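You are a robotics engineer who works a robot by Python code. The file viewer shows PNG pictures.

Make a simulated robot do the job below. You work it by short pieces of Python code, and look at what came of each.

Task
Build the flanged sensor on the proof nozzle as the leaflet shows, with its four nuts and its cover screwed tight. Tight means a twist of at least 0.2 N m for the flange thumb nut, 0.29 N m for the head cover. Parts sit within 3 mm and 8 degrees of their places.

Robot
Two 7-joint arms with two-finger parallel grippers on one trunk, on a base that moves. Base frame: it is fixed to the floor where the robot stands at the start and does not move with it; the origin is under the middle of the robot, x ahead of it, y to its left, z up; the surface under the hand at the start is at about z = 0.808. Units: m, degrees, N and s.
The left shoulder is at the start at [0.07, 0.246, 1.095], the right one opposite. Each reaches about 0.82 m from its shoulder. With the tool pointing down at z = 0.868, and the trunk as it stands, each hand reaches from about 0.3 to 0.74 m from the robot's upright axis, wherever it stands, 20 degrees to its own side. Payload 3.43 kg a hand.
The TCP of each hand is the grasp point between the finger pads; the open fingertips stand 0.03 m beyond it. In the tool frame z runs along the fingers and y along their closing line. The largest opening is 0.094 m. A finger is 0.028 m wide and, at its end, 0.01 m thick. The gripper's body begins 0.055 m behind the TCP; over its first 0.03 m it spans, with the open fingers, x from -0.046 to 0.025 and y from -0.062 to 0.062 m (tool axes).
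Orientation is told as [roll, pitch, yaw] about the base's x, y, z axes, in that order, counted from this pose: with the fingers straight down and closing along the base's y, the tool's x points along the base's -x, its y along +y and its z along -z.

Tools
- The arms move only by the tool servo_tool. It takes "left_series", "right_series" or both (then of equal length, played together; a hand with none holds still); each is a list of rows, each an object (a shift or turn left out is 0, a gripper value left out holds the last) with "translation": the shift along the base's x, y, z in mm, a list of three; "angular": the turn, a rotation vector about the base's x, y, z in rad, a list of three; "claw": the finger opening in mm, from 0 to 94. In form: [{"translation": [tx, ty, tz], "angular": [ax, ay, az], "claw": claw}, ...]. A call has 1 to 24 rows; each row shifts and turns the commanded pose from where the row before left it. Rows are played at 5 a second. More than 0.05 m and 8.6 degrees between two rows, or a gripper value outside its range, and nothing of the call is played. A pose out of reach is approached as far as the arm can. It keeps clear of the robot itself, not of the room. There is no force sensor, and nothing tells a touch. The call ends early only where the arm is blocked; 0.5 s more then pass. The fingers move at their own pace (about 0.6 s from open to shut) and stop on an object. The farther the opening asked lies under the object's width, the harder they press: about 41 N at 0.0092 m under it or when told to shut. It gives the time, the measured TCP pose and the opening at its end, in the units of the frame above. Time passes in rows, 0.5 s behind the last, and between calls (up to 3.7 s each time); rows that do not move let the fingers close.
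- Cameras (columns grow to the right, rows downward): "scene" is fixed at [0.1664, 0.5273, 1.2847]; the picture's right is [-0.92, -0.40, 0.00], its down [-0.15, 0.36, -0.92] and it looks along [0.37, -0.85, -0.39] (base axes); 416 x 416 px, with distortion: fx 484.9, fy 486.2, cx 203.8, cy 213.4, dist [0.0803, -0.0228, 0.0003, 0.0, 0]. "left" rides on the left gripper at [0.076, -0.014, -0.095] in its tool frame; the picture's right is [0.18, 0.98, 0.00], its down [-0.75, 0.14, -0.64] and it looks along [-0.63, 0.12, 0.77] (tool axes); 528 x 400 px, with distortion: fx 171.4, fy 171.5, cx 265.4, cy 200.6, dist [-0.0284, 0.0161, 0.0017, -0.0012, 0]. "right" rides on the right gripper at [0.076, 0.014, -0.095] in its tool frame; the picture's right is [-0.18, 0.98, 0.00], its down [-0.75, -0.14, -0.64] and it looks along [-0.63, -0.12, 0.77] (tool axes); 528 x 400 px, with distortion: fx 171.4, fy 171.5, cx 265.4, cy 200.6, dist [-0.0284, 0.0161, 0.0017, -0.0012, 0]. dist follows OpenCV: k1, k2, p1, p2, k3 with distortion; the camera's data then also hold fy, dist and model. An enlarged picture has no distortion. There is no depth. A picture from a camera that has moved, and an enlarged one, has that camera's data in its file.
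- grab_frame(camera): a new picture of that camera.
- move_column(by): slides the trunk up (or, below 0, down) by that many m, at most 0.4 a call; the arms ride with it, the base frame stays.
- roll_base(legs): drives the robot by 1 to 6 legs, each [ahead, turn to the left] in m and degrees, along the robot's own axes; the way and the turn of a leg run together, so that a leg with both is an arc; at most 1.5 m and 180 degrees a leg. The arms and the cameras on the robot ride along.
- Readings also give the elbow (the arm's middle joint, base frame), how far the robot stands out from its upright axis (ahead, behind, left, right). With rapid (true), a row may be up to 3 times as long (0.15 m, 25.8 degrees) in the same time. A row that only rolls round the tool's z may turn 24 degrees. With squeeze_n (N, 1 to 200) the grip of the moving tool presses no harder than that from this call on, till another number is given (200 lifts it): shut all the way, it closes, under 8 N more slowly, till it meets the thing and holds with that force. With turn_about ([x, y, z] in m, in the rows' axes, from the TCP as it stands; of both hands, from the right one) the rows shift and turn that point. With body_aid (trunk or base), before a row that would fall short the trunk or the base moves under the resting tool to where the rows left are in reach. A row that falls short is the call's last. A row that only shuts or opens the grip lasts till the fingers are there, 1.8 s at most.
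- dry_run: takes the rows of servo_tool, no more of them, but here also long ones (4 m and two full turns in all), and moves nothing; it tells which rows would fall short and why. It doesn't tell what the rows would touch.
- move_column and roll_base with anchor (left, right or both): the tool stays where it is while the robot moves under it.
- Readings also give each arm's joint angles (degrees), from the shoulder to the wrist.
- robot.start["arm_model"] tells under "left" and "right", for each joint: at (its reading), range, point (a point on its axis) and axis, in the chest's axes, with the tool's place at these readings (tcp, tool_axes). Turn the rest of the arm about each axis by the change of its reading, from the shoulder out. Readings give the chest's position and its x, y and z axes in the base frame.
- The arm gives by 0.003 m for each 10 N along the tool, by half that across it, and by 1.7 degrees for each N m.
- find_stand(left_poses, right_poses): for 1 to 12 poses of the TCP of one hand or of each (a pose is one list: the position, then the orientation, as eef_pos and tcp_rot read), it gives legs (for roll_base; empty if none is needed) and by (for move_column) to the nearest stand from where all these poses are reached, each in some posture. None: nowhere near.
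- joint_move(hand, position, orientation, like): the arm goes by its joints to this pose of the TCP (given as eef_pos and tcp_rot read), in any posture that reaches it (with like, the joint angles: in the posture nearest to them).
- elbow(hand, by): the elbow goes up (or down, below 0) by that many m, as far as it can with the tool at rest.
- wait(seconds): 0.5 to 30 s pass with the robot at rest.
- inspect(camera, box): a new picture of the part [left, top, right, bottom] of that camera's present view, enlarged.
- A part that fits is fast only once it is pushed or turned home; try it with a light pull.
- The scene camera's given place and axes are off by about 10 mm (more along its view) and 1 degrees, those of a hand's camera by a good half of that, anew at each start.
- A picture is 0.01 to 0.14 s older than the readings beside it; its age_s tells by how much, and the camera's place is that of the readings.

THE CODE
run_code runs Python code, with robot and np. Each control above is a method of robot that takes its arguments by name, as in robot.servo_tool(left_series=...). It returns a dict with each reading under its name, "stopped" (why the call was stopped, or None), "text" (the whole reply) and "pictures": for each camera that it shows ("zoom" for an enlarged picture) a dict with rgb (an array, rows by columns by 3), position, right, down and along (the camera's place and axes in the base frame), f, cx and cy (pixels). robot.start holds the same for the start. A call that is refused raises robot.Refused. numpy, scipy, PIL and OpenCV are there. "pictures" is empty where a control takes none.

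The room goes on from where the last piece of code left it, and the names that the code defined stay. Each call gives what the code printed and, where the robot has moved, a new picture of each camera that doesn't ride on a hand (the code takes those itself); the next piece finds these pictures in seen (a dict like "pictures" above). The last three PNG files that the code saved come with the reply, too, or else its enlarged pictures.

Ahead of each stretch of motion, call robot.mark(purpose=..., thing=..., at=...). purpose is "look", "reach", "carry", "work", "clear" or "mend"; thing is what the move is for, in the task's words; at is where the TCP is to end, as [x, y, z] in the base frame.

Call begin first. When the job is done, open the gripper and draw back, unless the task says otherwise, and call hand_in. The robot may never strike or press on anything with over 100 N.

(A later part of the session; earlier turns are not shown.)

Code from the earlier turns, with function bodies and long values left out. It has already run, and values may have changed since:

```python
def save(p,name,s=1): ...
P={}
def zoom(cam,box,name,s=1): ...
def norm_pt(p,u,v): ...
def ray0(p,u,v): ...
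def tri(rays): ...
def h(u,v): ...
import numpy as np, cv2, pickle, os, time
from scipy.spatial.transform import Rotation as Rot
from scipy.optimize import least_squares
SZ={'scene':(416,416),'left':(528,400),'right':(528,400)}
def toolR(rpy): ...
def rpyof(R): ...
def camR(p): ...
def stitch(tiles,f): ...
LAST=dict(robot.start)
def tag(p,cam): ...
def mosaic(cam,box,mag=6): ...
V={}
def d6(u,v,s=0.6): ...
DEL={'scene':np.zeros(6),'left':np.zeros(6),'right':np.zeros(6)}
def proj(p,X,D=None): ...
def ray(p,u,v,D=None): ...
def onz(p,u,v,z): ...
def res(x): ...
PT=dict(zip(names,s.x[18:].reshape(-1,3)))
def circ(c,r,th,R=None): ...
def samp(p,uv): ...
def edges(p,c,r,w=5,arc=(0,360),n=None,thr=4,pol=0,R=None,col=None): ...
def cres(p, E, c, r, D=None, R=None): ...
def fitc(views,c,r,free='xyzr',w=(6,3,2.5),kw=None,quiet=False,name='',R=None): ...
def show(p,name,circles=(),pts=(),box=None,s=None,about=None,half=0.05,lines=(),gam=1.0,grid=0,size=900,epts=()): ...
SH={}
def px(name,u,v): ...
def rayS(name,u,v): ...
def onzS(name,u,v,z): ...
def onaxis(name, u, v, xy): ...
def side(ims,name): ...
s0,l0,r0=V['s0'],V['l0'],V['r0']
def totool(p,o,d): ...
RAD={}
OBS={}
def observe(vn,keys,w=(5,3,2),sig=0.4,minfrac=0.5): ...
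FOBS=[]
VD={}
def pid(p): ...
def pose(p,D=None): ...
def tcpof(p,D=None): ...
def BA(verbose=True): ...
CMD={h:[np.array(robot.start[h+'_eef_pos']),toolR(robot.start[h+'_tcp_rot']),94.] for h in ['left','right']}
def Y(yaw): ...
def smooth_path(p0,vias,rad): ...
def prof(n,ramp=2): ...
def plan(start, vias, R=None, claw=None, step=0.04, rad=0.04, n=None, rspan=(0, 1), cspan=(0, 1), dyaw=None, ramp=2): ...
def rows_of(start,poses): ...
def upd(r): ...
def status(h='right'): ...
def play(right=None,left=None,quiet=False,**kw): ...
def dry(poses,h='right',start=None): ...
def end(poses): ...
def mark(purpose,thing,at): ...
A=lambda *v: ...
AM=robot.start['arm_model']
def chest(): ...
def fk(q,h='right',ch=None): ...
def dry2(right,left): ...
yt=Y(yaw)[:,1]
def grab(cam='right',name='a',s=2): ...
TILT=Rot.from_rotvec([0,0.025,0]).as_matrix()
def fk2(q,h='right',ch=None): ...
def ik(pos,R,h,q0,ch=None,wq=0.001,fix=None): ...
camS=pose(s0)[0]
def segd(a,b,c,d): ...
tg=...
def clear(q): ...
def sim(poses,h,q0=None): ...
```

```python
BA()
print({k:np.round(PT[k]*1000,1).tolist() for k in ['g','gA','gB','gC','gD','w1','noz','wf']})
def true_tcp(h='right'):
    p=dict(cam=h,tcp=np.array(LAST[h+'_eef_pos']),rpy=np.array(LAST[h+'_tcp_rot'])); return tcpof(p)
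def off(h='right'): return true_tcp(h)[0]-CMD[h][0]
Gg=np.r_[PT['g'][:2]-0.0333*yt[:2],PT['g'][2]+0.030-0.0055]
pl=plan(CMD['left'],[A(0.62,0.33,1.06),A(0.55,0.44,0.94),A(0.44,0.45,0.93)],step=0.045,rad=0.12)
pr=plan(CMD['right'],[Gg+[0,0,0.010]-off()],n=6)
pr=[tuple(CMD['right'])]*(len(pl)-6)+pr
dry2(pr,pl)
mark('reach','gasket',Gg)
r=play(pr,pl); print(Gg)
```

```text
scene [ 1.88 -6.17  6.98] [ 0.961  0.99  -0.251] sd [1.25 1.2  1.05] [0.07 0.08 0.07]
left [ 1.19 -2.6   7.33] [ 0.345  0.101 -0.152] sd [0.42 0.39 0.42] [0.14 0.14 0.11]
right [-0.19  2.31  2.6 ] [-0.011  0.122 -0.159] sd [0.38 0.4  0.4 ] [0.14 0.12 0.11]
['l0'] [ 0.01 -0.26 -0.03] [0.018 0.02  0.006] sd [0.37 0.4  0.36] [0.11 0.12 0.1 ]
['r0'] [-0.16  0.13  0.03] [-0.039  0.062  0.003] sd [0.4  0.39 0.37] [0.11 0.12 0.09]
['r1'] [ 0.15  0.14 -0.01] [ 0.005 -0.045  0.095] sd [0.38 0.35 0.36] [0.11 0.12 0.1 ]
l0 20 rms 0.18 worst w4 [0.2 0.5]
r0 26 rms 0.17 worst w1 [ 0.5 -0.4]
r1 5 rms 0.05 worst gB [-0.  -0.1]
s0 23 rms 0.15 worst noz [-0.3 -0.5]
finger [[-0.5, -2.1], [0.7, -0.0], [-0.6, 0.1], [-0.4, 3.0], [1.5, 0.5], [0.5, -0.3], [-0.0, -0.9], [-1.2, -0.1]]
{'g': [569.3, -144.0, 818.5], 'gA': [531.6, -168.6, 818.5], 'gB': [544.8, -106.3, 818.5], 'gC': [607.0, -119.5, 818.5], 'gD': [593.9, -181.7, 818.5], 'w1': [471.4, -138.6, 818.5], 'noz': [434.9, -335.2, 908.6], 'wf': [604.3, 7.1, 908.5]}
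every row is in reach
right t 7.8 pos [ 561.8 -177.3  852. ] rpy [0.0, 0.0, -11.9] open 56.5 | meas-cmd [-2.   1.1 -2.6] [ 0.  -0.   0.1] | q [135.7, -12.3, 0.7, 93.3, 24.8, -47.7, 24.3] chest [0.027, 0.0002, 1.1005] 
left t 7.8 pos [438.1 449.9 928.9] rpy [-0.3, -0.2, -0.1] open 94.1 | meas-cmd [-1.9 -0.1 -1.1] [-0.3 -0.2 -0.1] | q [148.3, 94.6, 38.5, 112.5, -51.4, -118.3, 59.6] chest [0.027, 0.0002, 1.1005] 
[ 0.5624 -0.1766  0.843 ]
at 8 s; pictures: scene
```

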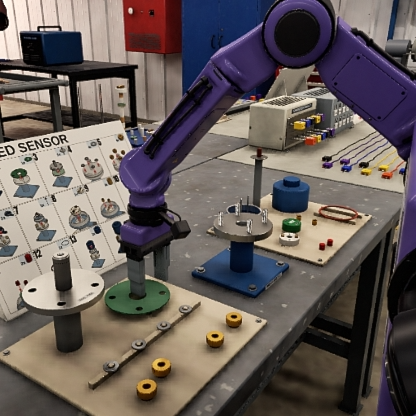

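```python
K0={c:dict(P[c]) for c in P}
def nowcam(cam):
    # a stand-in picture with the camera's present place, for working out boxes
    if cam=='scene': return tag(K0['scene'],'scene')
    R=toolR(LAST[cam+'_tcp_rot']); R_0=toolR(robot.start[cam+'_tcp_rot']); p=dict(K0[cam]); M=R@R_0.T
    p['position']=np.array(LAST[cam+'_eef_pos'])+M@(K0[cam]['position']-robot.start[cam+'_eef_pos'])
    for k in ['right','down','along']: p[k]=M@K0[cam][k]
    return tag(p,cam)
def look(cam,pts,pad=0.01,mag=6):
    p=nowcam(cam); o,R=pose(p); pts=np.atleast_2d(pts)
    X=np.concatenate([pts+pad*s*e for e in np.eye(3) for s in(-1,1)]); Yc=(X-o)@R
    uv=cv2.projectPoints(Yc,np.zeros(3),np.zeros(3),np.array([[p['f'],0,p['cx']],[0,p['fy'],p['cy']],[0,0,1.]]),np.array(p['dist'],float))[0][:,0]
    W,H=SZ[cam]; box=[max(0,uv[:,0].min()),max(0,uv[:,1].min()),min(W,uv[:,0].max()),min(H,uv[:,1].max())]
    return mosaic(cam,box,mag)
def ring(c,r): return circ(c,r,np.linspace(0,2*np.pi,12,endpoint=False))
def tips(p=None,h='right',z=0.03):
    t,R=tcpof(p) if p is not None else true_tcp(h); o=(p['open'] if p is not None else LAST[h+'_opening'])/2
    return [[t+R@A(x,s*y,z) for x,y in [(-.014,o),(.014,o),(.014,o+.01),(-.014,o+.01),(-.014,o)]] for s in(-1,1)]
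V['r2']=look('right',ring(PT['g'],0.059),0.004)
V['s2']=look('scene',ring(PT['g'],0.05),0.012)
observe('r2',['gA','gB','g'],w=(14,6,3,2))
cs=[(PT[k],RAD[k]) for k in ['g','gA','gB','gC','gD']]+[(PT['g'],0.0588)]
show(V['r2'],'a',circles=cs,lines=tips(),gam=0.7,size=1000); show(V['s2'],'b',circles=cs,lines=tips(),gam=0.7)
```

```text
r2 gA:r6.19 d[1.6, 2.2] 103/107 0.62 | gB:r6.11 d[-0.0, 3.9] 115/115 0.41 | g:r16.22 d[1.2, 3.3] 86/105 0.39
at 8 s; pictures: a.png, b.png
```

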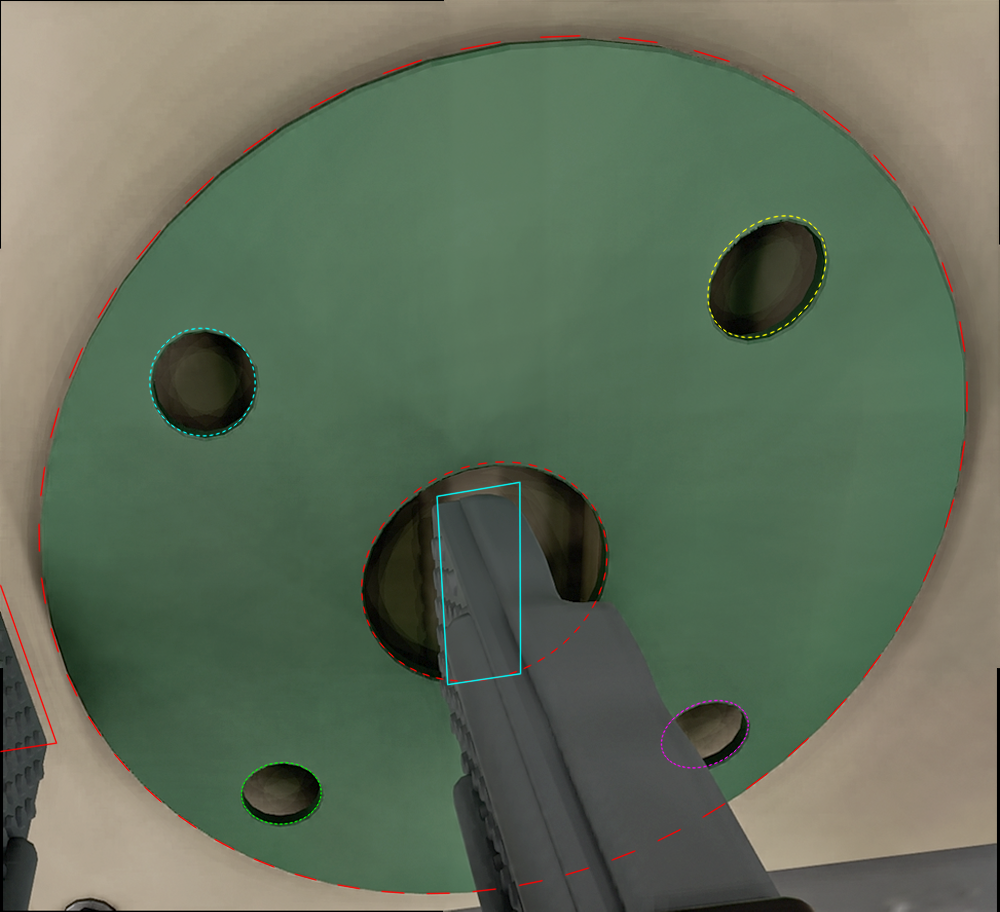

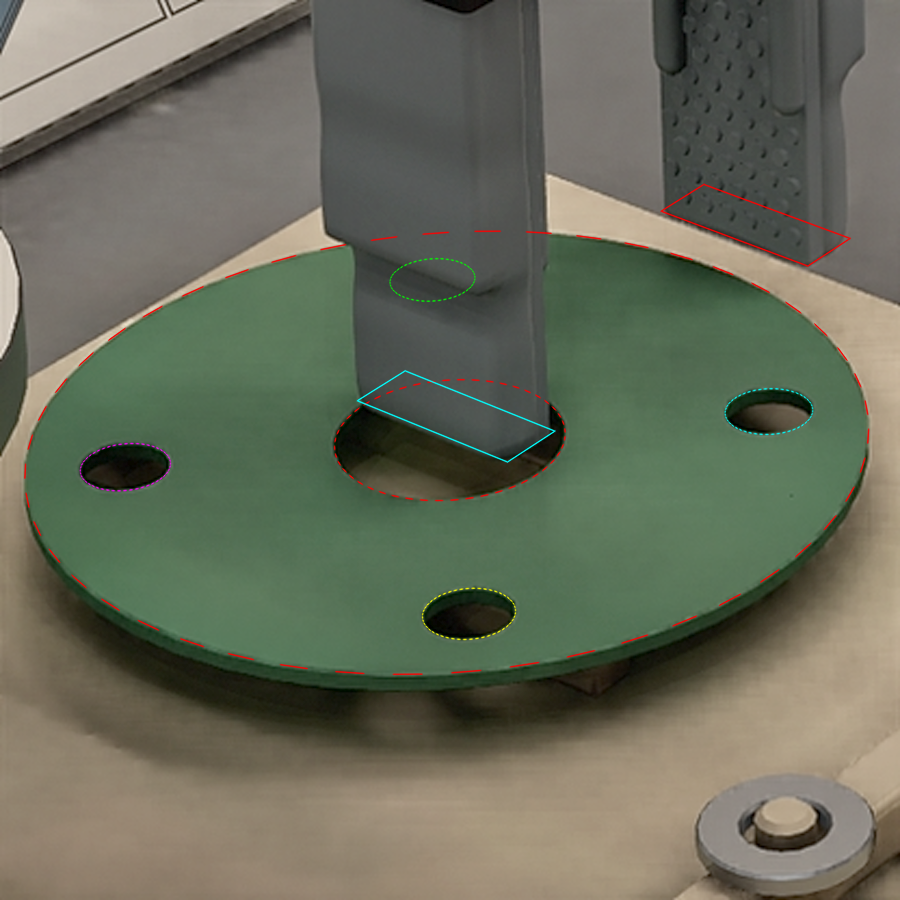

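```python
BA(False)
Gg=np.r_[PT['g'][:2]-0.0331*yt[:2],PT['g'][2]+0.030-0.006]
print(Gg,true_tcp()[0],{k:np.round(v,5) for k,v in VD.items()}[pid(V['r2'])])
mark('reach','gasket',Gg)
ps=plan(CMD['right'],[Gg-off()+[0,0,0.006],Gg-off()],n=3,rad=0.003)
r=play(ps)
V['s3']=look('scene',ring(PT['g'],0.03),0.012)
show(V['s3'],'b',circles=cs,lines=tips(),gam=0.7,size=700)
```

```text
[ 0.5626 -0.1764  0.8425] [ 0.5617 -0.1773  0.852 ] [-0.0001 -0.     -0.      0.0002  0.0014  0.0009]
right t 8.7 pos [ 562.  -175.7  843.2] rpy [0.0, 0.0, -11.9] open 56.5 | meas-cmd [-2.8  1.8 -1.9] [ 0.  -0.   0.1] | q [134.2, -12.5, 0.7, 92.5, 24.6, -46.8, 24.2] chest [0.0271, 0.0001, 1.1005]
at 9 s; pictures: scene, b.png
```

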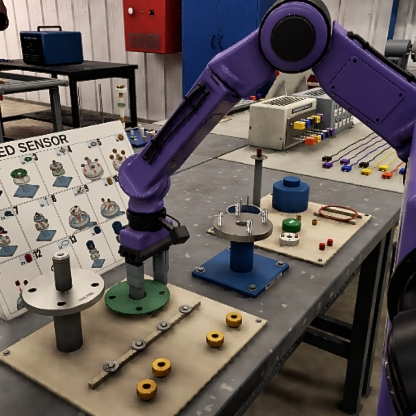

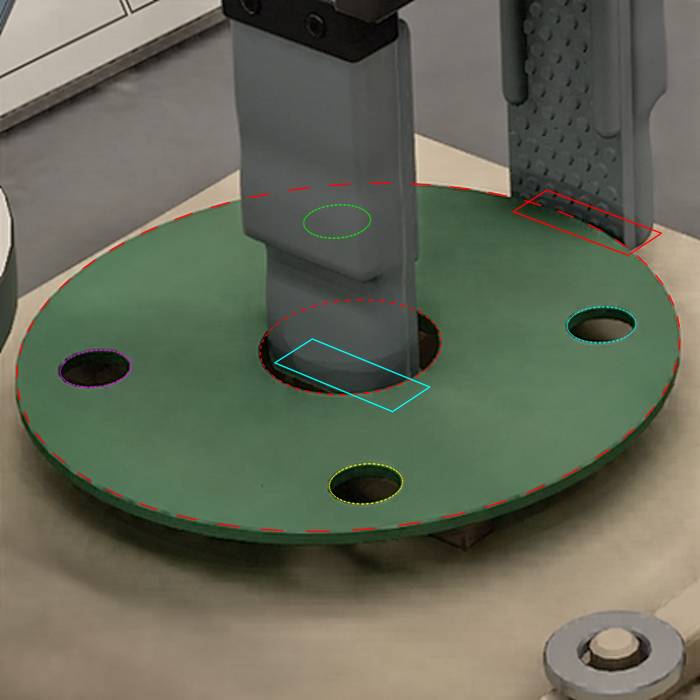

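```python
def grip(c,sq=None,h='right',extra=0):
    p,R,_=CMD[h]; kw={} if sq is None else dict(squeeze_n=sq)
    return play(**{h:[(p,R,c)]*(1+extra)},**kw)
mark('reach','gasket',Gg)
grip(0,15,extra=1)
V['r3']=look('right',ring(PT['g'],0.052),0.004)
cs=[(PT[k],RAD[k]) for k in ['g','gA','gB','gC','gD']]+[(PT['g'],0.0588)]
show(V['r3'],'a',circles=cs,lines=tips(),gam=0.7,size=800)
```

```text
right t 10.4 pos [ 561.6 -175.3  843.2] rpy [-0.1, 0.1, -11.9] open 49.0 | meas-cmd [-3.2  2.2 -1.9] [-0.08  0.12  0.1 ] | q [134.2, -12.6, 0.7, 92.5, 24.6, -46.9, 24.3] chest [0.0271, 0.0002, 1.1005]
at 10 s; pictures: scene, a.png
```

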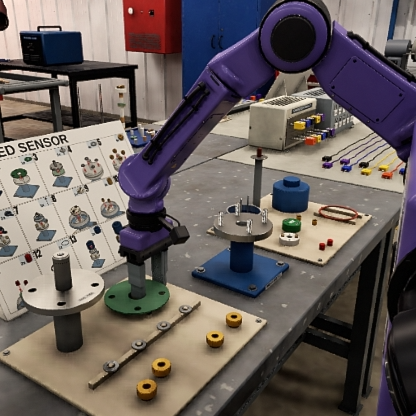

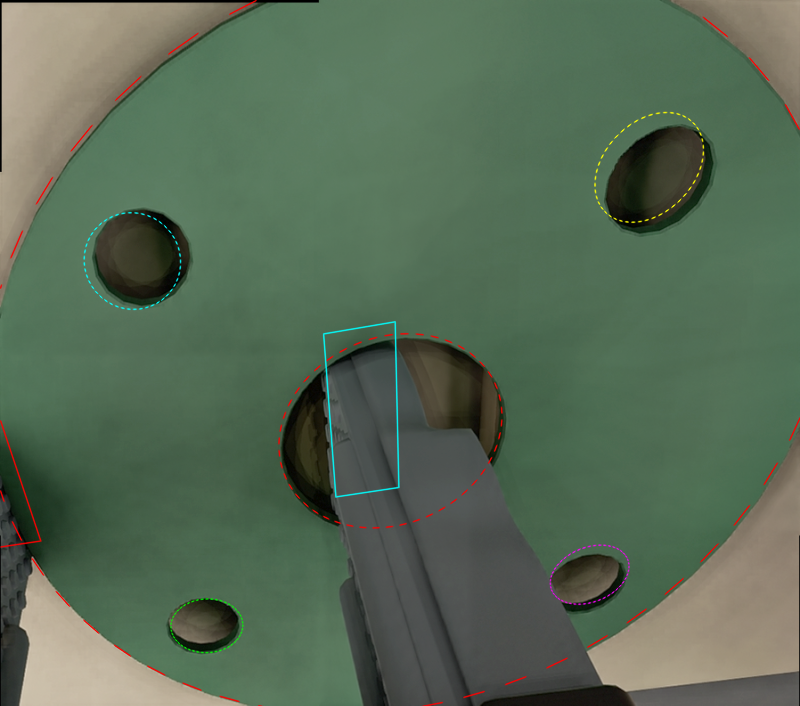

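```python
dz=CMD['right'][0][2]-PT['g'][2]   # command height over the gasket's top face
T=CMD['right'][0]+np.r_[PT['noz'][:2]-PT['g'][:2],0]; T[2]=0.951+dz
mark('carry','gasket',[T[0],T[1],0.9105+0.0245+0.004])
ps=plan(CMD['right'],[CMD['right'][0]*[1,1,0]+[0,0,T[2]+0.012],T+[0,0,0.012],T],step=0.032,rad=[0.09,0.03])
r=play(ps)
gc=np.r_[PT['noz'][:2],0.951]
V['r4']=look('right',np.r_[ring(gc,0.059),ring(PT['noz'],0.059)],0.004)
V['s4']=look('scene',np.r_[ring(gc,0.059),ring(PT['noz'],0.059)],0.006)
show(V['r4'],'a',circles=[(PT['noz'],0.0588),(gc,0.0588)],gam=0.8,size=900);show(V['s4'],'b',circles=[(PT['noz'],0.0588),(gc,0.0588)],gam=0.8)
```

```text
right t 13.7 pos [ 428.1 -366.9  975.7] rpy [-0.1, 0.2, -11.6] open 49.0 | meas-cmd [-2.2  1.8 -1.9] [-0.06  0.22  0.4 ] | q [170.1, 4.5, -19.4, 121.4, 13.8, -54.4, 6.6] chest [0.0284, -0.0006, 1.0995]
at 14 s; pictures: scene, a.png, b.png
```

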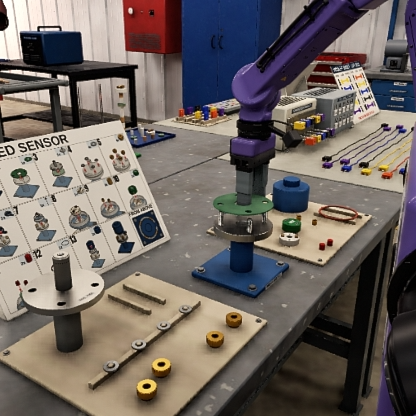

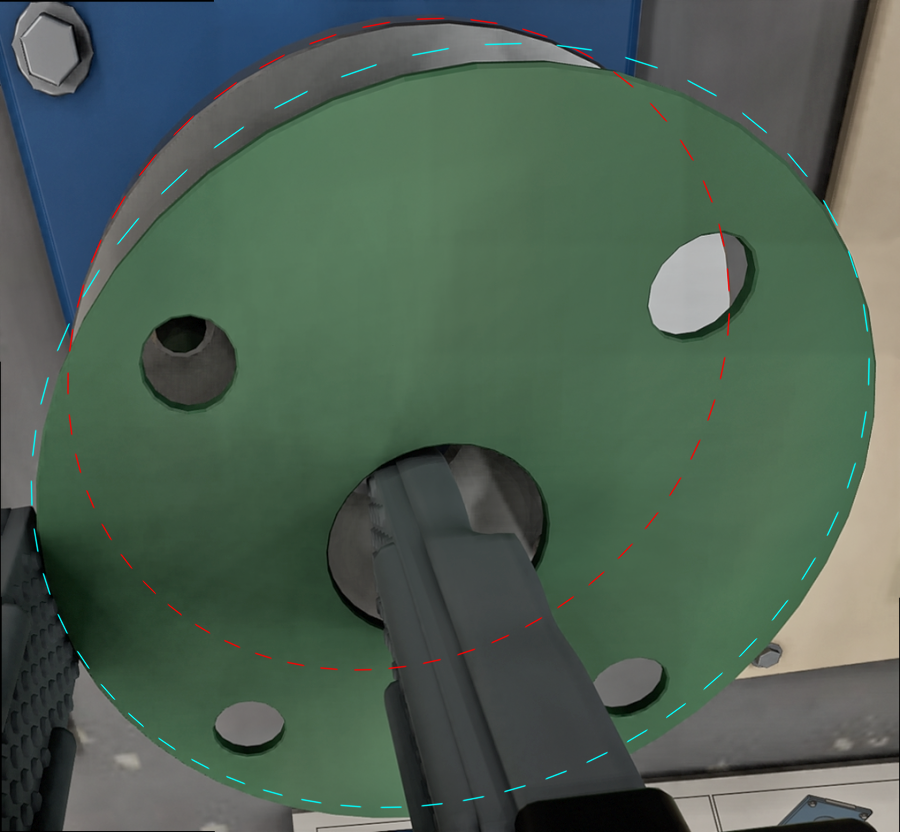

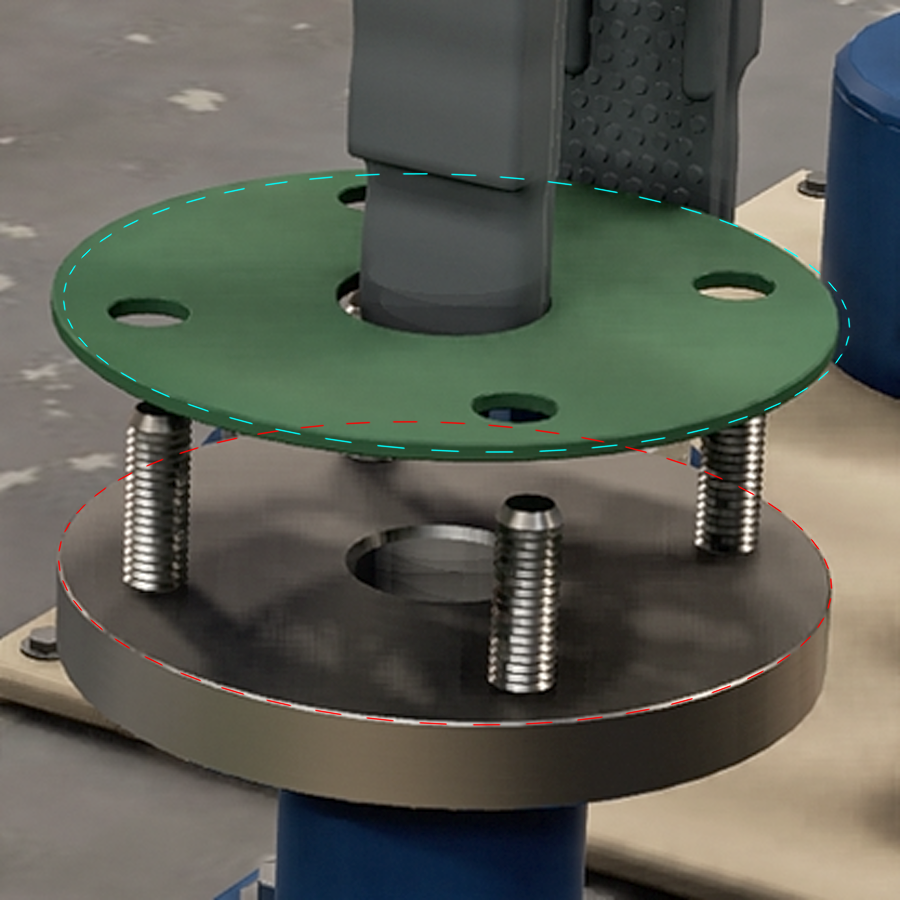

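```python
lib4=r'''
def fitobj(model,c0,R0_,views,static=(),w=(12,6,3,2),sig=(5e-3,5e-3,5e-3,0.05,0.03,0.1),name='',quiet=False,sigp=0.0005,sigr=0.002,per=12):
    # model: list of (local centre, radius, {view index: edge options}); static: (view index, centre, radius, options)
    hp=[pid(p) for p in views if p['cam']!='scene']; hp=list(dict.fromkeys(hp))
    x=np.r_[np.zeros(6),np.concatenate([VD.get(k,np.zeros(6)) for k in hp]) if hp else []]
    def un(x): return np.array(c0)+x[:3],Rot.from_rotvec(x[3:6]).as_matrix()@R0_,{**DEL,**VD,**{k:x[6+6*i:12+6*i] for i,k in enumerate(hp)}}
    for ww in w:
        c,R,D=un(x); VD.update({k:D[k] for k in hp}); E=[]
        for j,(lc,r,kv) in enumerate(model):
            for vi,kw in kv.items():
                kw=dict(kw); w2=min(ww,kw.pop('wmax',99)); e=edges(views[vi],c+R@np.array(lc),r,w2,R=R,**kw)
                if len(e)>3: E.append((vi,j,e))
        for j,(vi,cc,r,kw) in enumerate(static):
            kw=dict(kw); w2=min(ww,kw.pop('wmax',99)); e=edges(views[vi],cc,r,w2,**kw)
            if len(e)>3: E.append((vi,-1-j,e))
        def parts(x):
            c,R,D=un(x)
            return [cres(views[vi],e,c+R@np.array(model[j][0]),model[j][1],D,R) if j>=0 else cres(views[vi],e,static[-1-j][1],static[-1-j][2],D) for vi,j,e in E]
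        fs=max(0.7,ww/5)
        def f(x):
            o=[]
            for a in parts(x):
                a=np.sign(a)*fs*np.sqrt(np.log1p((a/fs)**2)); o.append(a/0.6*min(1,np.sqrt(per/len(a))))
            return np.concatenate(o+[x[:6]/np.array(sig)]+[x[6+6*i:12+6*i]/np.r_[[sigp]*3,[sigr]*3] for i in range(len(hp))])
        s=least_squares(f,x,x_scale=1e-3); x=s.x
    c,R,D=un(x); VD.update({k:D[k] for k in hp}); sd=np.sqrt(np.diag(np.linalg.inv(s.jac.T@s.jac)))
    if not quiet:
        print(name,'c',np.round(c*1000,2),'rpy',np.round(Rot.from_matrix(R).as_euler('xyz',degrees=True),2),'sd',np.round(sd[:3]*1000,2),np.round(np.degrees(sd[3:6]),2),'| hand err',np.round(x[6:9]*1000,2),np.round(np.degrees(x[9:12]),2))
        print('   ',' '.join(f"v{vi}c{j}:{int((abs(a)<1.2).sum())}/{len(a)}({np.median(a):+.1f})" for (vi,j,e),a in zip(E,parts(x))))
    return c,R
def Rz(a): return Rot.from_euler('z',a,degrees=True).as_matrix()
def mcirc(model,c,R): return [(c+R@np.array(m[0]),m[1],R) for m in model]
def regrasp(c,R,ct,Rt,h='right'):
    # the command pose that takes a held thing from (c,R) to (ct,Rt)
    M=Rt@R.T; t=true_tcp(h)[0]; return CMD[h][0]+(ct+M@(t-c)-t), M@CMD[h][1]
'''
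open('lib4.py','w').write(lib4); exec(lib4)
# nozzle studs from the left camera's first picture, all four
NZ=PT['noz'].copy()
St={k:onz(l0,*OBS['l0',k][:2],(PT['S1'][2]+PT['S2'][2])/2) for k in ['S1','S2','S3','S4']}
for k,v in St.items(): print(k,np.round(v*1000,2),np.round(np.linalg.norm((v-NZ)[:2])*1000,2),np.round(np.degrees(np.arctan2(*(v-NZ)[1::-1])),2),np.round(PT[k]*1000,2))
print(NZ,np.mean(list(St.values()),0))
for k in ['gA','gB','gC','gD']: v=PT[k]-PT['g']; print(k,np.round(np.linalg.norm(v[:2])*1000,2),np.round(np.degrees(np.arctan2(v[1],v[0])),2))
for k in ['hA','hB','hD']: v=PT[k]-PT['wf']; print(k,np.round(np.linalg.norm(v[:2])*1000,2),np.round(np.degrees(np.arctan2(v[1],v[0])),2))
b=0.045/np.sqrt(2)
GM=[((-b,-b,0),0.0062,{0:{},1:{}}),((-b,b,0),0.0062,{0:{},1:{}}),((b,b,0),0.0062,{0:{},1:{}}),((b,-b,0),0.0062,{0:{}}),((0,0,0),0.0587,{0:dict(arc=(100,260)),1:dict(arc=[(215,260),(330,380)])})]
c,R=fitobj(GM,gc+[0.0017,0,0],Rz(-13),[V['r4'],V['s4']],static=[(0,NZ,0.0588,dict(arc=(165,225)))],name='gasket',w=(14,8,4,2.5))
cs=mcirc(GM,c,R)+[(St[k],0.00368) for k in St]
show(V['r4'],'a',circles=cs,gam=0.8,size=800);show(V['s4'],'b',circles=cs,gam=0.8,size=800)
```

```text
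S1 [ 397.35 -359.79  937.22] 44.96 -146.93 [ 397.34 -359.74  937.25]
S2 [ 410.46 -297.32  937.22] 45.2 122.93 [ 410.49 -297.38  937.2 ]
S3 [ 472.75 -310.58  937.22] 45.08 33.19 [ 470.31 -310.37  938.5 ]
S4 [ 459.64 -373.    937.22] 45.06 -56.9 [ 457.51 -373.44  938.52]
[ 0.435  -0.3353  0.9086] [ 0.435  -0.3352  0.9372]
gA 45.06 -146.94
gB 44.94 123.1
gC 44.98 33.0
gD 45.01 -56.97
hA 44.95 -146.91
hB 45.05 123.02
hD 44.96 -56.92
gasket c [ 436.59 -334.9   951.89] rpy [  0.14   0.08 -13.55] sd [0.06 0.15 0.07] [0.07 0.06 0.09] | hand err [-0.07  0.35 -0.61] [-0.04  0.14 -0.08]
    v0c0:82/111(-0.1) v1c0:24/27(-0.2) v0c1:72/114(-0.8) v1c1:30/30(-0.2) v0c2:36/61(-0.1) v1c2:24/26(-0.3) v0c3:53/70(-0.1) v0c4:30/42(+0.6) v1c4:30/31(+0.2) v0c-1:11/11(-0.4)
at 14 s; pictures: a.png, b.png
```

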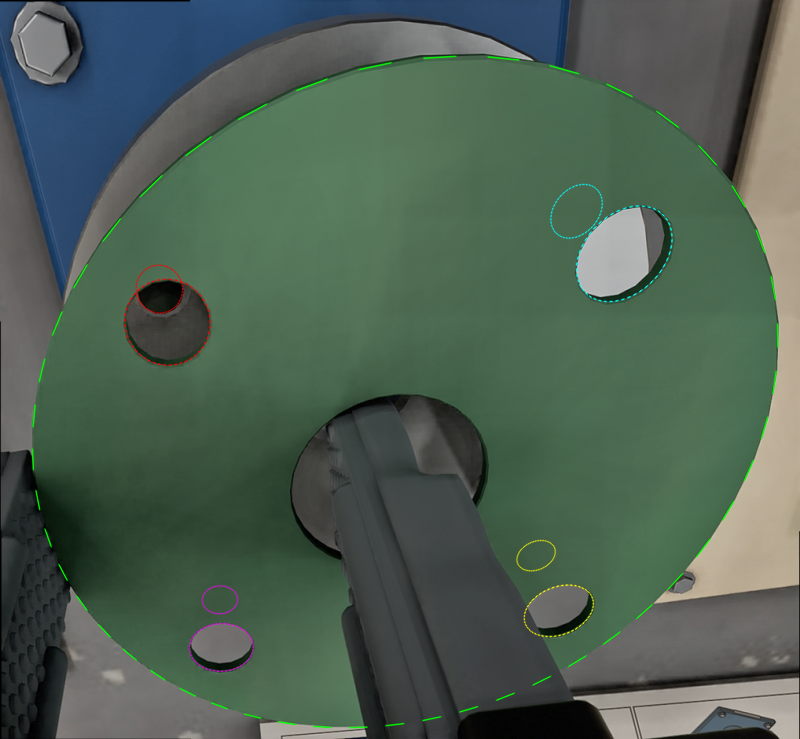

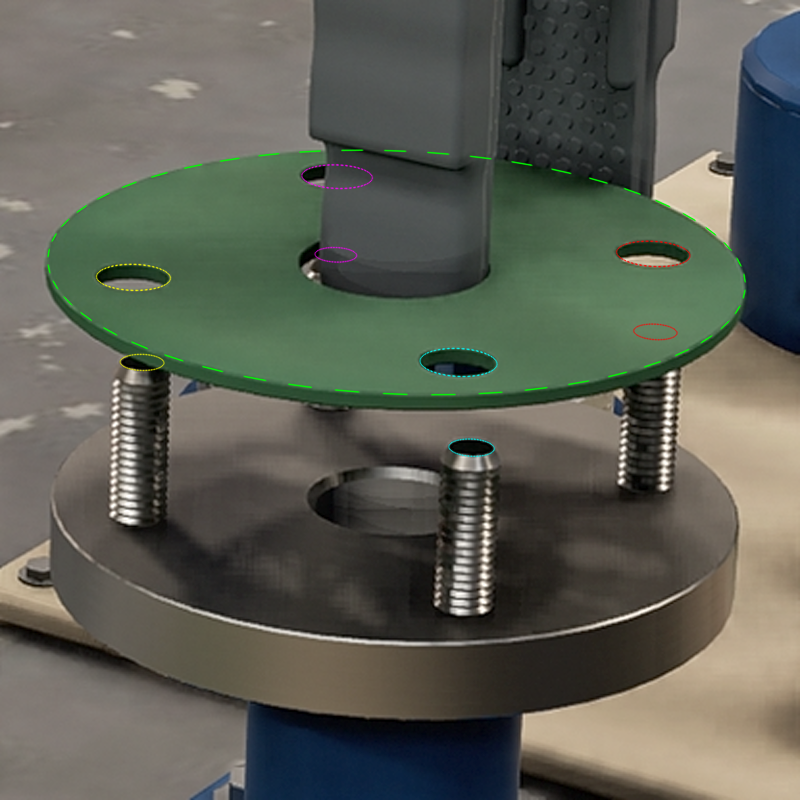

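```python
for k in St: PT[k]=St[k]
NZ=A(0.4350,-0.33525,0.9086); NYAW=-11.93
Tp,TR=regrasp(c,R,np.r_[NZ[:2],0.9170],Rz(NYAW))
mark('carry','gasket',Tp+off())
p1=plan(CMD['right'],[Tp+[0,0,0.026]],R=TR,n=2)
p2=plan(end(p1),[Tp],step=0.006)
r=play(p1+p2)
V['s5']=look('scene',ring(NZ,0.059),0.012)
show(V['s5'],'b',circles=mcirc(GM,np.r_[NZ[:2],0.917],Rz(NYAW)),gam=0.8,size=700)
```

```text
right t 15.9 pos [ 428.1 -368.   941.1] rpy [0.0, 0.2, -10.0] open 48.9 | meas-cmd [-1.5  1.2 -1.7] [0.19 0.24 0.37] | q [165.6, 6.4, -19.1, 122.5, 11.2, -47.3, 3.2] chest [0.0282, -0.0004, 1.0995]
at 16 s; pictures: scene, b.png
```

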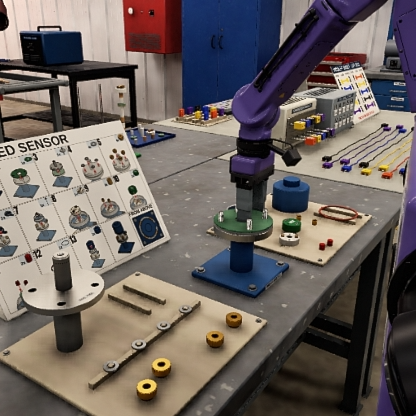

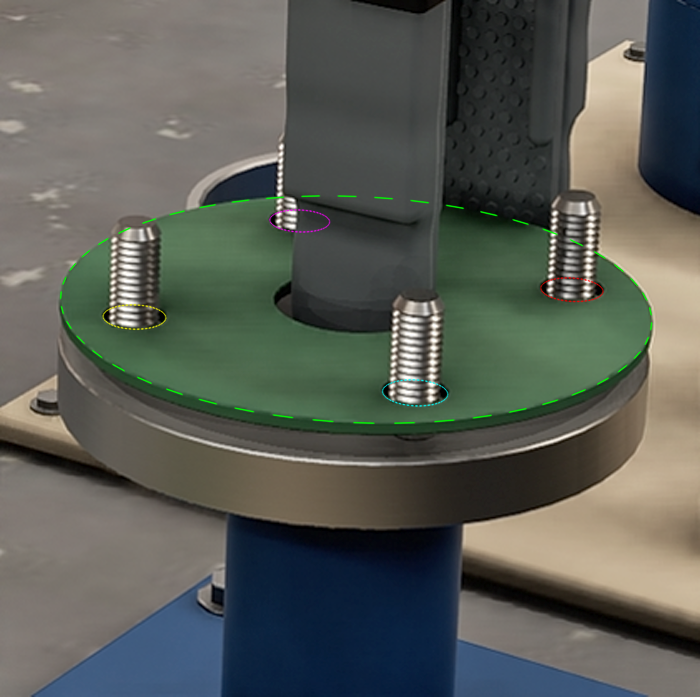

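```python
W0=PT['wf'].copy()
show(s0,'a',about=W0+[0,0,-0.015],half=0.1,gam=0.8,circles=[(W0,0.0588)])
nk=tri([ray(s0,*d6(215,410.5)),ray(l0,*d6(968,666.5)),ray(r0,*d6(1288,517))]); print(W0,nk)
for u,v in [(186,425),(247,420),(197,525),(257,522),(228,628),(250,757),(203,735),(297,730)]:
    print((u,v),np.round(np.array(onaxis.__call__('a',*( (np.array(d6(u,v))-SH['a'][1:3]+0.5)*SH['a'][3]-0.5),W0[:2])),4))
x,_=fitc([s0,l0,r0],nk[0],0.0095,'xyzr',kw=[dict(pol=-1)]*3,name='neck top')
```

```text
[0.6045 0.0071 0.9085] (array([0.6042, 0.007 , 0.9638]), [np.float64(0.1), np.float64(0.2), np.float64(0.0)])
(186, 425) [ 0.9589 -0.0117]
(247, 420) [0.9577 0.0123]
(197, 525) [ 0.9122 -0.012 ]
(257, 522) [0.9095 0.0121]
(228, 628) [ 0.8601 -0.0044]
(250, 757) [ 0.7919 -0.0012]
(203, 735) [ 0.8078 -0.0198]
(297, 730) [0.8017 0.02  ]
neck top [604.41   7.16 963.51  10.35] [(55, 68, 0.29), (47, 49, 0.56), (46, 54, 0.39)]
at 16 s; pictures: a.png
```

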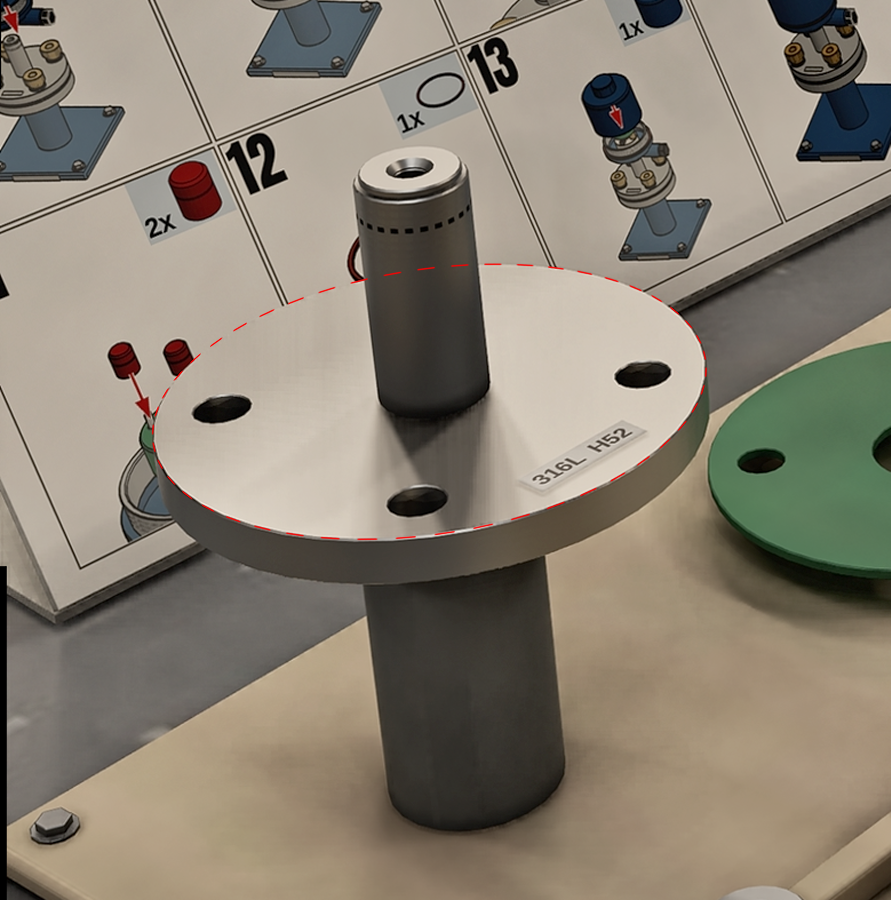

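```python
OFF=A(-0.0021,0.0016,-0.0020)
Gw=np.r_[W0[:2],0.957]
mark('clear','gasket',CMD['right'][0]+OFF+[0,0,0.06])
grip(56.6,extra=1)
p0=CMD['right'][0]
mark('reach','flanged well',Gw)
ps=plan(CMD['right'],[p0+[0,0,0.004],p0+[0,0,0.10],Gw-OFF+[0,0,0.085],Gw-OFF],R=Y(-12.2),claw=44,cspan=(0.3,0.6),rspan=(0.2,0.7),step=0.04,rad=[0.001,0.05,0.05],ramp=3)
r=play(ps)
V['r5']=look('right',ring(W0,0.059),0.004)
observe('r5',['hA','hB','hD'],w=(14,6,3,2))
V['s6']=look('scene',ring(NZ,0.059),0.012)
a=show(V['r5'],'',circles=[(PT[k],RAD[k]) for k in ['hA','hB','hD','wf']],lines=tips(),gam=0.8,size=700);b_=show(V['s6'],'',gam=0.8,size=600); side([a,b_],'a')
```

```text
right t 16.6 pos [ 427.3 -368.8  939.9] rpy [0.1, 0.2, -10.0] open 56.2 | meas-cmd [-2.3  0.4 -2.9] [0.28 0.23 0.37] | q [165.5, 6.6, -19.1, 122.4, 11.2, -47.3, 3.1] chest [0.028, -0.0005, 1.0995] 
right t 20.7 pos [604.8   8.3 957.7] rpy [-0.4, 0.2, -12.3] open 44.2 | meas-cmd [-1.8  2.8 -1.3] [-0.35  0.28 -0.1 ] | q [129.8, -15.7, 24.9, 60.0, 11.8, -80.7, 67.0] chest [0.0282, -0.0005, 1.099] 
r5 hA:r6.24 d[-1.2, 8.3] 91/78 0.26 | hB:r6.23 d[-3.0, 9.4] 105/105 0.27 | hD:r6.13 d[-1.6, 4.5] 35/57 0.59
at 21 s; pictures: scene, a.png
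```

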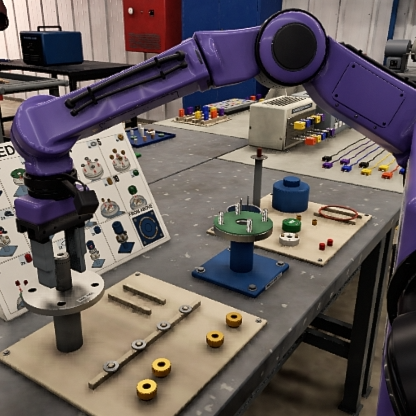

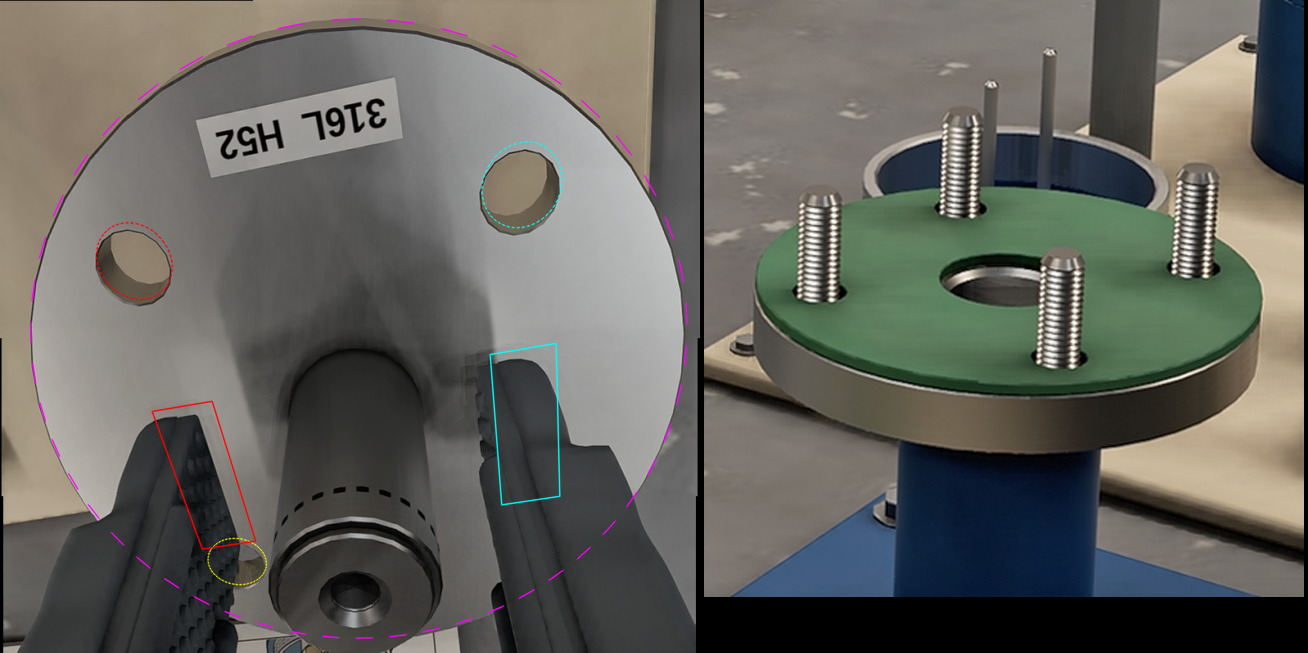

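```python
for k in ['r0','r1','r2','r3','r4','r5']:
    p=V[k]; R=toolR(p['rpy']); print(k,np.round(R.T@(p['position']-p['tcp'])*1000,2),np.round(R.T@p['along'],4),np.round(R.T@p['right'],4),p['open'])
ims=[]
for k in ['r1','r5']:
    p=V[k]; t,R=tcpof(p)
    for sg in [-1,1]:
        ims.append(show(p,'',about=t+R@A(0.0,sg*(p['open']/2+0.003),0.03),half=0.02,lines=tips(p),gam=0.5,size=420))
side(ims,'a')
```

```text
r0 [ 76.01  13.96 -93.96] [-0.631  -0.1174  0.7668] [-0.1816  0.9834  0.0011] 0.0937
r1 [ 75.84  13.14 -93.1 ] [-0.6306 -0.1178  0.7671] [-0.1829  0.9831  0.0006] 0.0565
r2 [ 75.55  13.21 -94.1 ] [-0.6301 -0.1184  0.7675] [-0.1838  0.983   0.0008] 0.0565
r3 [ 75.12  13.17 -93.79] [-0.6314 -0.1168  0.7667] [-0.1827  0.9832 -0.0006] 0.049
r4 [ 74.98  13.4  -95.06] [-0.6314 -0.1175  0.7665] [-0.1843  0.9829 -0.0011] 0.049
r5 [ 74.72  11.48 -93.52] [-0.6312 -0.118   0.7665] [-0.1818  0.9833  0.0016] 0.0442
at 21 s; pictures: a.png
```

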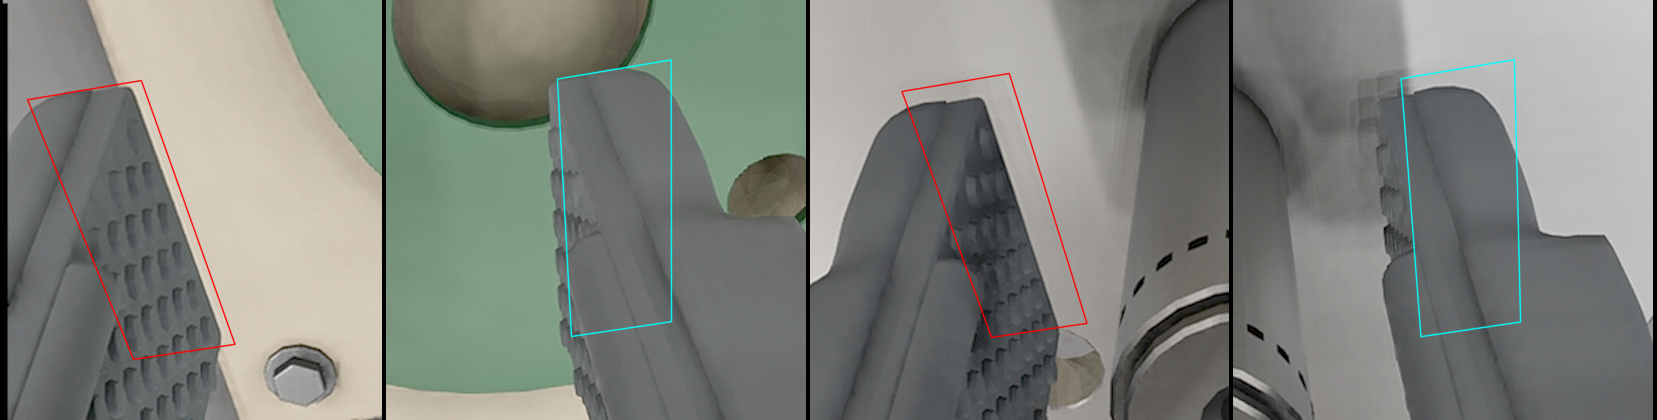

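```python
rv=[V[k] for k in ['r0','r1','r2','r3','r4','r5']]
MT={'right':np.mean([toolR(p['rpy']).T@(p['position']-p['tcp']) for p in rv],0)}
MR={'right':Rot.from_matrix(np.array([toolR(p['rpy']).T@camR(p) for p in rv])).mean().as_matrix()}
MT['left']=toolR(l0['rpy']).T@(l0['position']-l0['tcp']); MR['left']=toolR(l0['rpy']).T@camR(l0)
print(MT)
def fuse(p):
    h=p['cam']
    if h=='scene' or p.get('fused'): return p
    Ra=toolR(p['rpy']); Rb=camR(p)@MR[h].T; R=Rot.from_matrix(np.array([Ra,Rb])).mean().as_matrix()
    t=0.5*(p['tcp']+np.array(p['position'])-Rb@MT[h])
    p['raw']=(p['tcp'],p['rpy'],p['position']); p['key']=(h,)+tuple(np.r_[p['tcp'],p['rpy']].tolist())
    C=R@MR[h]; p.update(tcp=t,rpy=rpyof(R),position=t+R@MT[h],right=C[:,0],down=C[:,1],along=C[:,2],fused=True); FUS[p['key']]=p
    return p
FUS={}
def pid(p): return p.get('key') if p['cam']!='scene' else None
for k in V: fuse(V[k])
_mosaic=mosaic
def mosaic(cam,box,mag=6): return fuse(_mosaic(cam,box,mag))
def true_tcp(h='right'):
    key=(h,)+tuple(np.r_[LAST[h+'_eef_pos'],LAST[h+'_tcp_rot']].tolist())
    if key not in FUS: fuse(tag(robot.grab_frame(camera=h)['pictures'][h],h))
    return tcpof(FUS[key])
VD.clear(); SIGP,SIGR=0.0004,np.radians(0.08)
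OBS.pop(('r5','hD'),None)
# more fingertip corners, at other openings
for k,nm,sg,uv in [('r1','f1',-1,[(131,86,1),(221,338,-1)]),('r1','f2',1,[(549-386,81,1)]),('r5','f3',-1,[(983-810,96,1),(1059-810,325,-1)]),('r5','f4',1,[(1378-1233,100,1)])]:
    p=V[k]; q=dict(p); q['tcp'],q['rpy'],q['position']=p['raw']; q.pop('key')
    R=toolR(q['rpy']); X=q['tcp']+R@A(0.0,sg*(p['open']/2+0.003),0.03)
    show(q,'',about=X,half=0.02,size=420)
    for u,v,sx in uv: FOBS.append((k,A(sx*0.0137,sg*p['open']/2,0.0297),px('',u,v),2.5))
BA()
print({k:np.round(PT[k]*1000,1).tolist() for k in ['g','w1','w4','nut1','noz','wf','S1','S2','hA','hB']})
print(true_tcp()[0],rpyof(true_tcp()[1]),true_tcp()[0]-CMD['right'][0])
```

```text
{'right': array([ 0.0754,  0.0131, -0.0939]), 'left': array([ 0.0772, -0.0152, -0.096 ])}
scene [ 1.47 -5.87  5.67] [ 0.948  0.981 -0.232] sd [1.1  1.12 0.81] [0.07 0.07 0.06]
left [ 1.02 -2.68  7.23] [ 0.305  0.176 -0.106] sd [0.34 0.32 0.41] [0.1  0.1  0.09]
right [0.63 1.66 2.51] [ 0.001  0.137 -0.213] sd [0.26 0.28 0.35] [0.1  0.09 0.08]
['l0'] [0.03 0.04 0.03] [0.024 0.008 0.002] sd [0.35 0.35 0.35] [0.08 0.08 0.07]
['r0'] [-0.11  0.14  0.11] [-0.013  0.022 -0.017] sd [0.38 0.38 0.37] [0.08 0.08 0.06]
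['r1'] [ 0.4   0.14 -0.23] [-0.006 -0.049  0.031] sd [0.28 0.24 0.29] [0.08 0.09 0.06]
['r2'] [ 0.02 -0.08  0.15] [0.016 0.034 0.003] sd [0.29 0.24 0.3 ] [0.08 0.08 0.06]
['r5'] [-0.31 -0.22 -0.07] [-0.009  0.008  0.007] sd [0.32 0.3  0.34] [0.08 0.08 0.08]
l0 20 rms 0.16 worst w4 [0.1 0.5]
r0 26 rms 0.17 worst w1 [ 0.6 -0.4]
r1 5 rms 0.19 worst g [0.3 0.3]
r2 3 rms 0.25 worst g [-0.3 -0.4]
r5 2 rms 0.02 worst hB [-0. -0.]
s0 23 rms 0.14 worst noz [-0.3 -0.4]
finger [[-1.6, -1.9], [-0.1, 0.4], [-0.1, -0.2], [0.1, 3.1], [1.4, 0.7], [0.5, -0.2], [-0.4, -1.0], [-1.5, -0.4], [0.7, -2.2], [2.2, 1.5], [-1.4, 0.4], [2.2, -2.8], [4.0, 5.7], [-3.4, -0.8]]
{'g': [569.7, -143.1, 818.1], 'w1': [471.7, -137.7, 818.1], 'w4': [508.9, 38.6, 818.1], 'nut1': [384.2, -142.9, 822.2], 'noz': [435.1, -334.5, 908.2], 'wf': [604.7, 8.0, 908.3], 'S1': [397.4, -359.0, 936.8], 'S2': [410.5, -296.7, 936.8], 'hA': [567.0, -16.5, 908.2], 'hB': [580.2, 45.9, 908.2]}
[0.6047 0.0072 0.9574] [ -0.4465   0.2017 -12.2632] [-0.0019  0.0017 -0.0016]
at 21 s; pictures: none, as the robot has not moved
```

```python
def refresh():
    global NZ,St
    z=(PT['S1'][2]+PT['S2'][2])/2
    St={k:onz(l0,*OBS['l0',k][:2],z) for k in ['S1','S2','S3','S4']}; PT.update(St)
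    NZ=np.r_[np.mean(list(St.values()),0)[:2],PT['noz'][2]]
refresh(); print(NZ); W0=PT['wf'].copy()
def fixR(Rt,h='right'): return Rt@true_tcp(h)[1].T@CMD[h][1]
mark('reach','flanged well',np.r_[W0[:2],0.957])
Tp=np.r_[W0[:2],0.957]-off(); TR=fixR(Y(-12))
r=play([(Tp,TR,34),(Tp,TR,0),(Tp,TR,0)],squeeze_n=45)
p0=CMD['right'][0]; T=p0+np.r_[NZ[:2]-W0[:2],0.145]
mark('carry','flanged well',np.r_[NZ[:2],0.969])
ps=plan(CMD['right'],[p0+[0,0,0.15],T],step=0.028,rad=0.05,ramp=4); print(len(ps)); dry(ps)
r=play(ps)
wc=np.r_[NZ[:2],W0[2]+0.145]
V['s7']=look('scene',np.r_[ring(wc,0.059),ring(NZ,0.059)],0.008)
show(V['s7'],'b',circles=[(NZ,0.0588),(wc,0.0588)],gam=0.8)
```

```text
[ 0.4351 -0.3345  0.9082]
right t 21.5 pos [604.9   6.6 956.9] rpy [-0.1, 0.2, -11.9] open 23.3 | meas-cmd [-1.7  0.3 -1.7] [-0.45  0.51  0.04] | q [129.8, -15.6, 25.0, 60.3, 11.7, -80.1, 66.4] chest [0.0282, -0.0001, 1.099] 
23
every row is in reach
right t 26.6 pos [ 437.6 -336.2 1091. ] rpy [0.2, 1.7, -11.6] open 23.3 | meas-cmd [  0.6  -0.  -12.6] [0.15 1.91 0.34] | q [172.1, 61.4, 28.3, 111.9, -17.0, -116.8, 83.5] chest [0.0292, -0.0012, 1.0984]
at 27 s; pictures: scene, b.png
```

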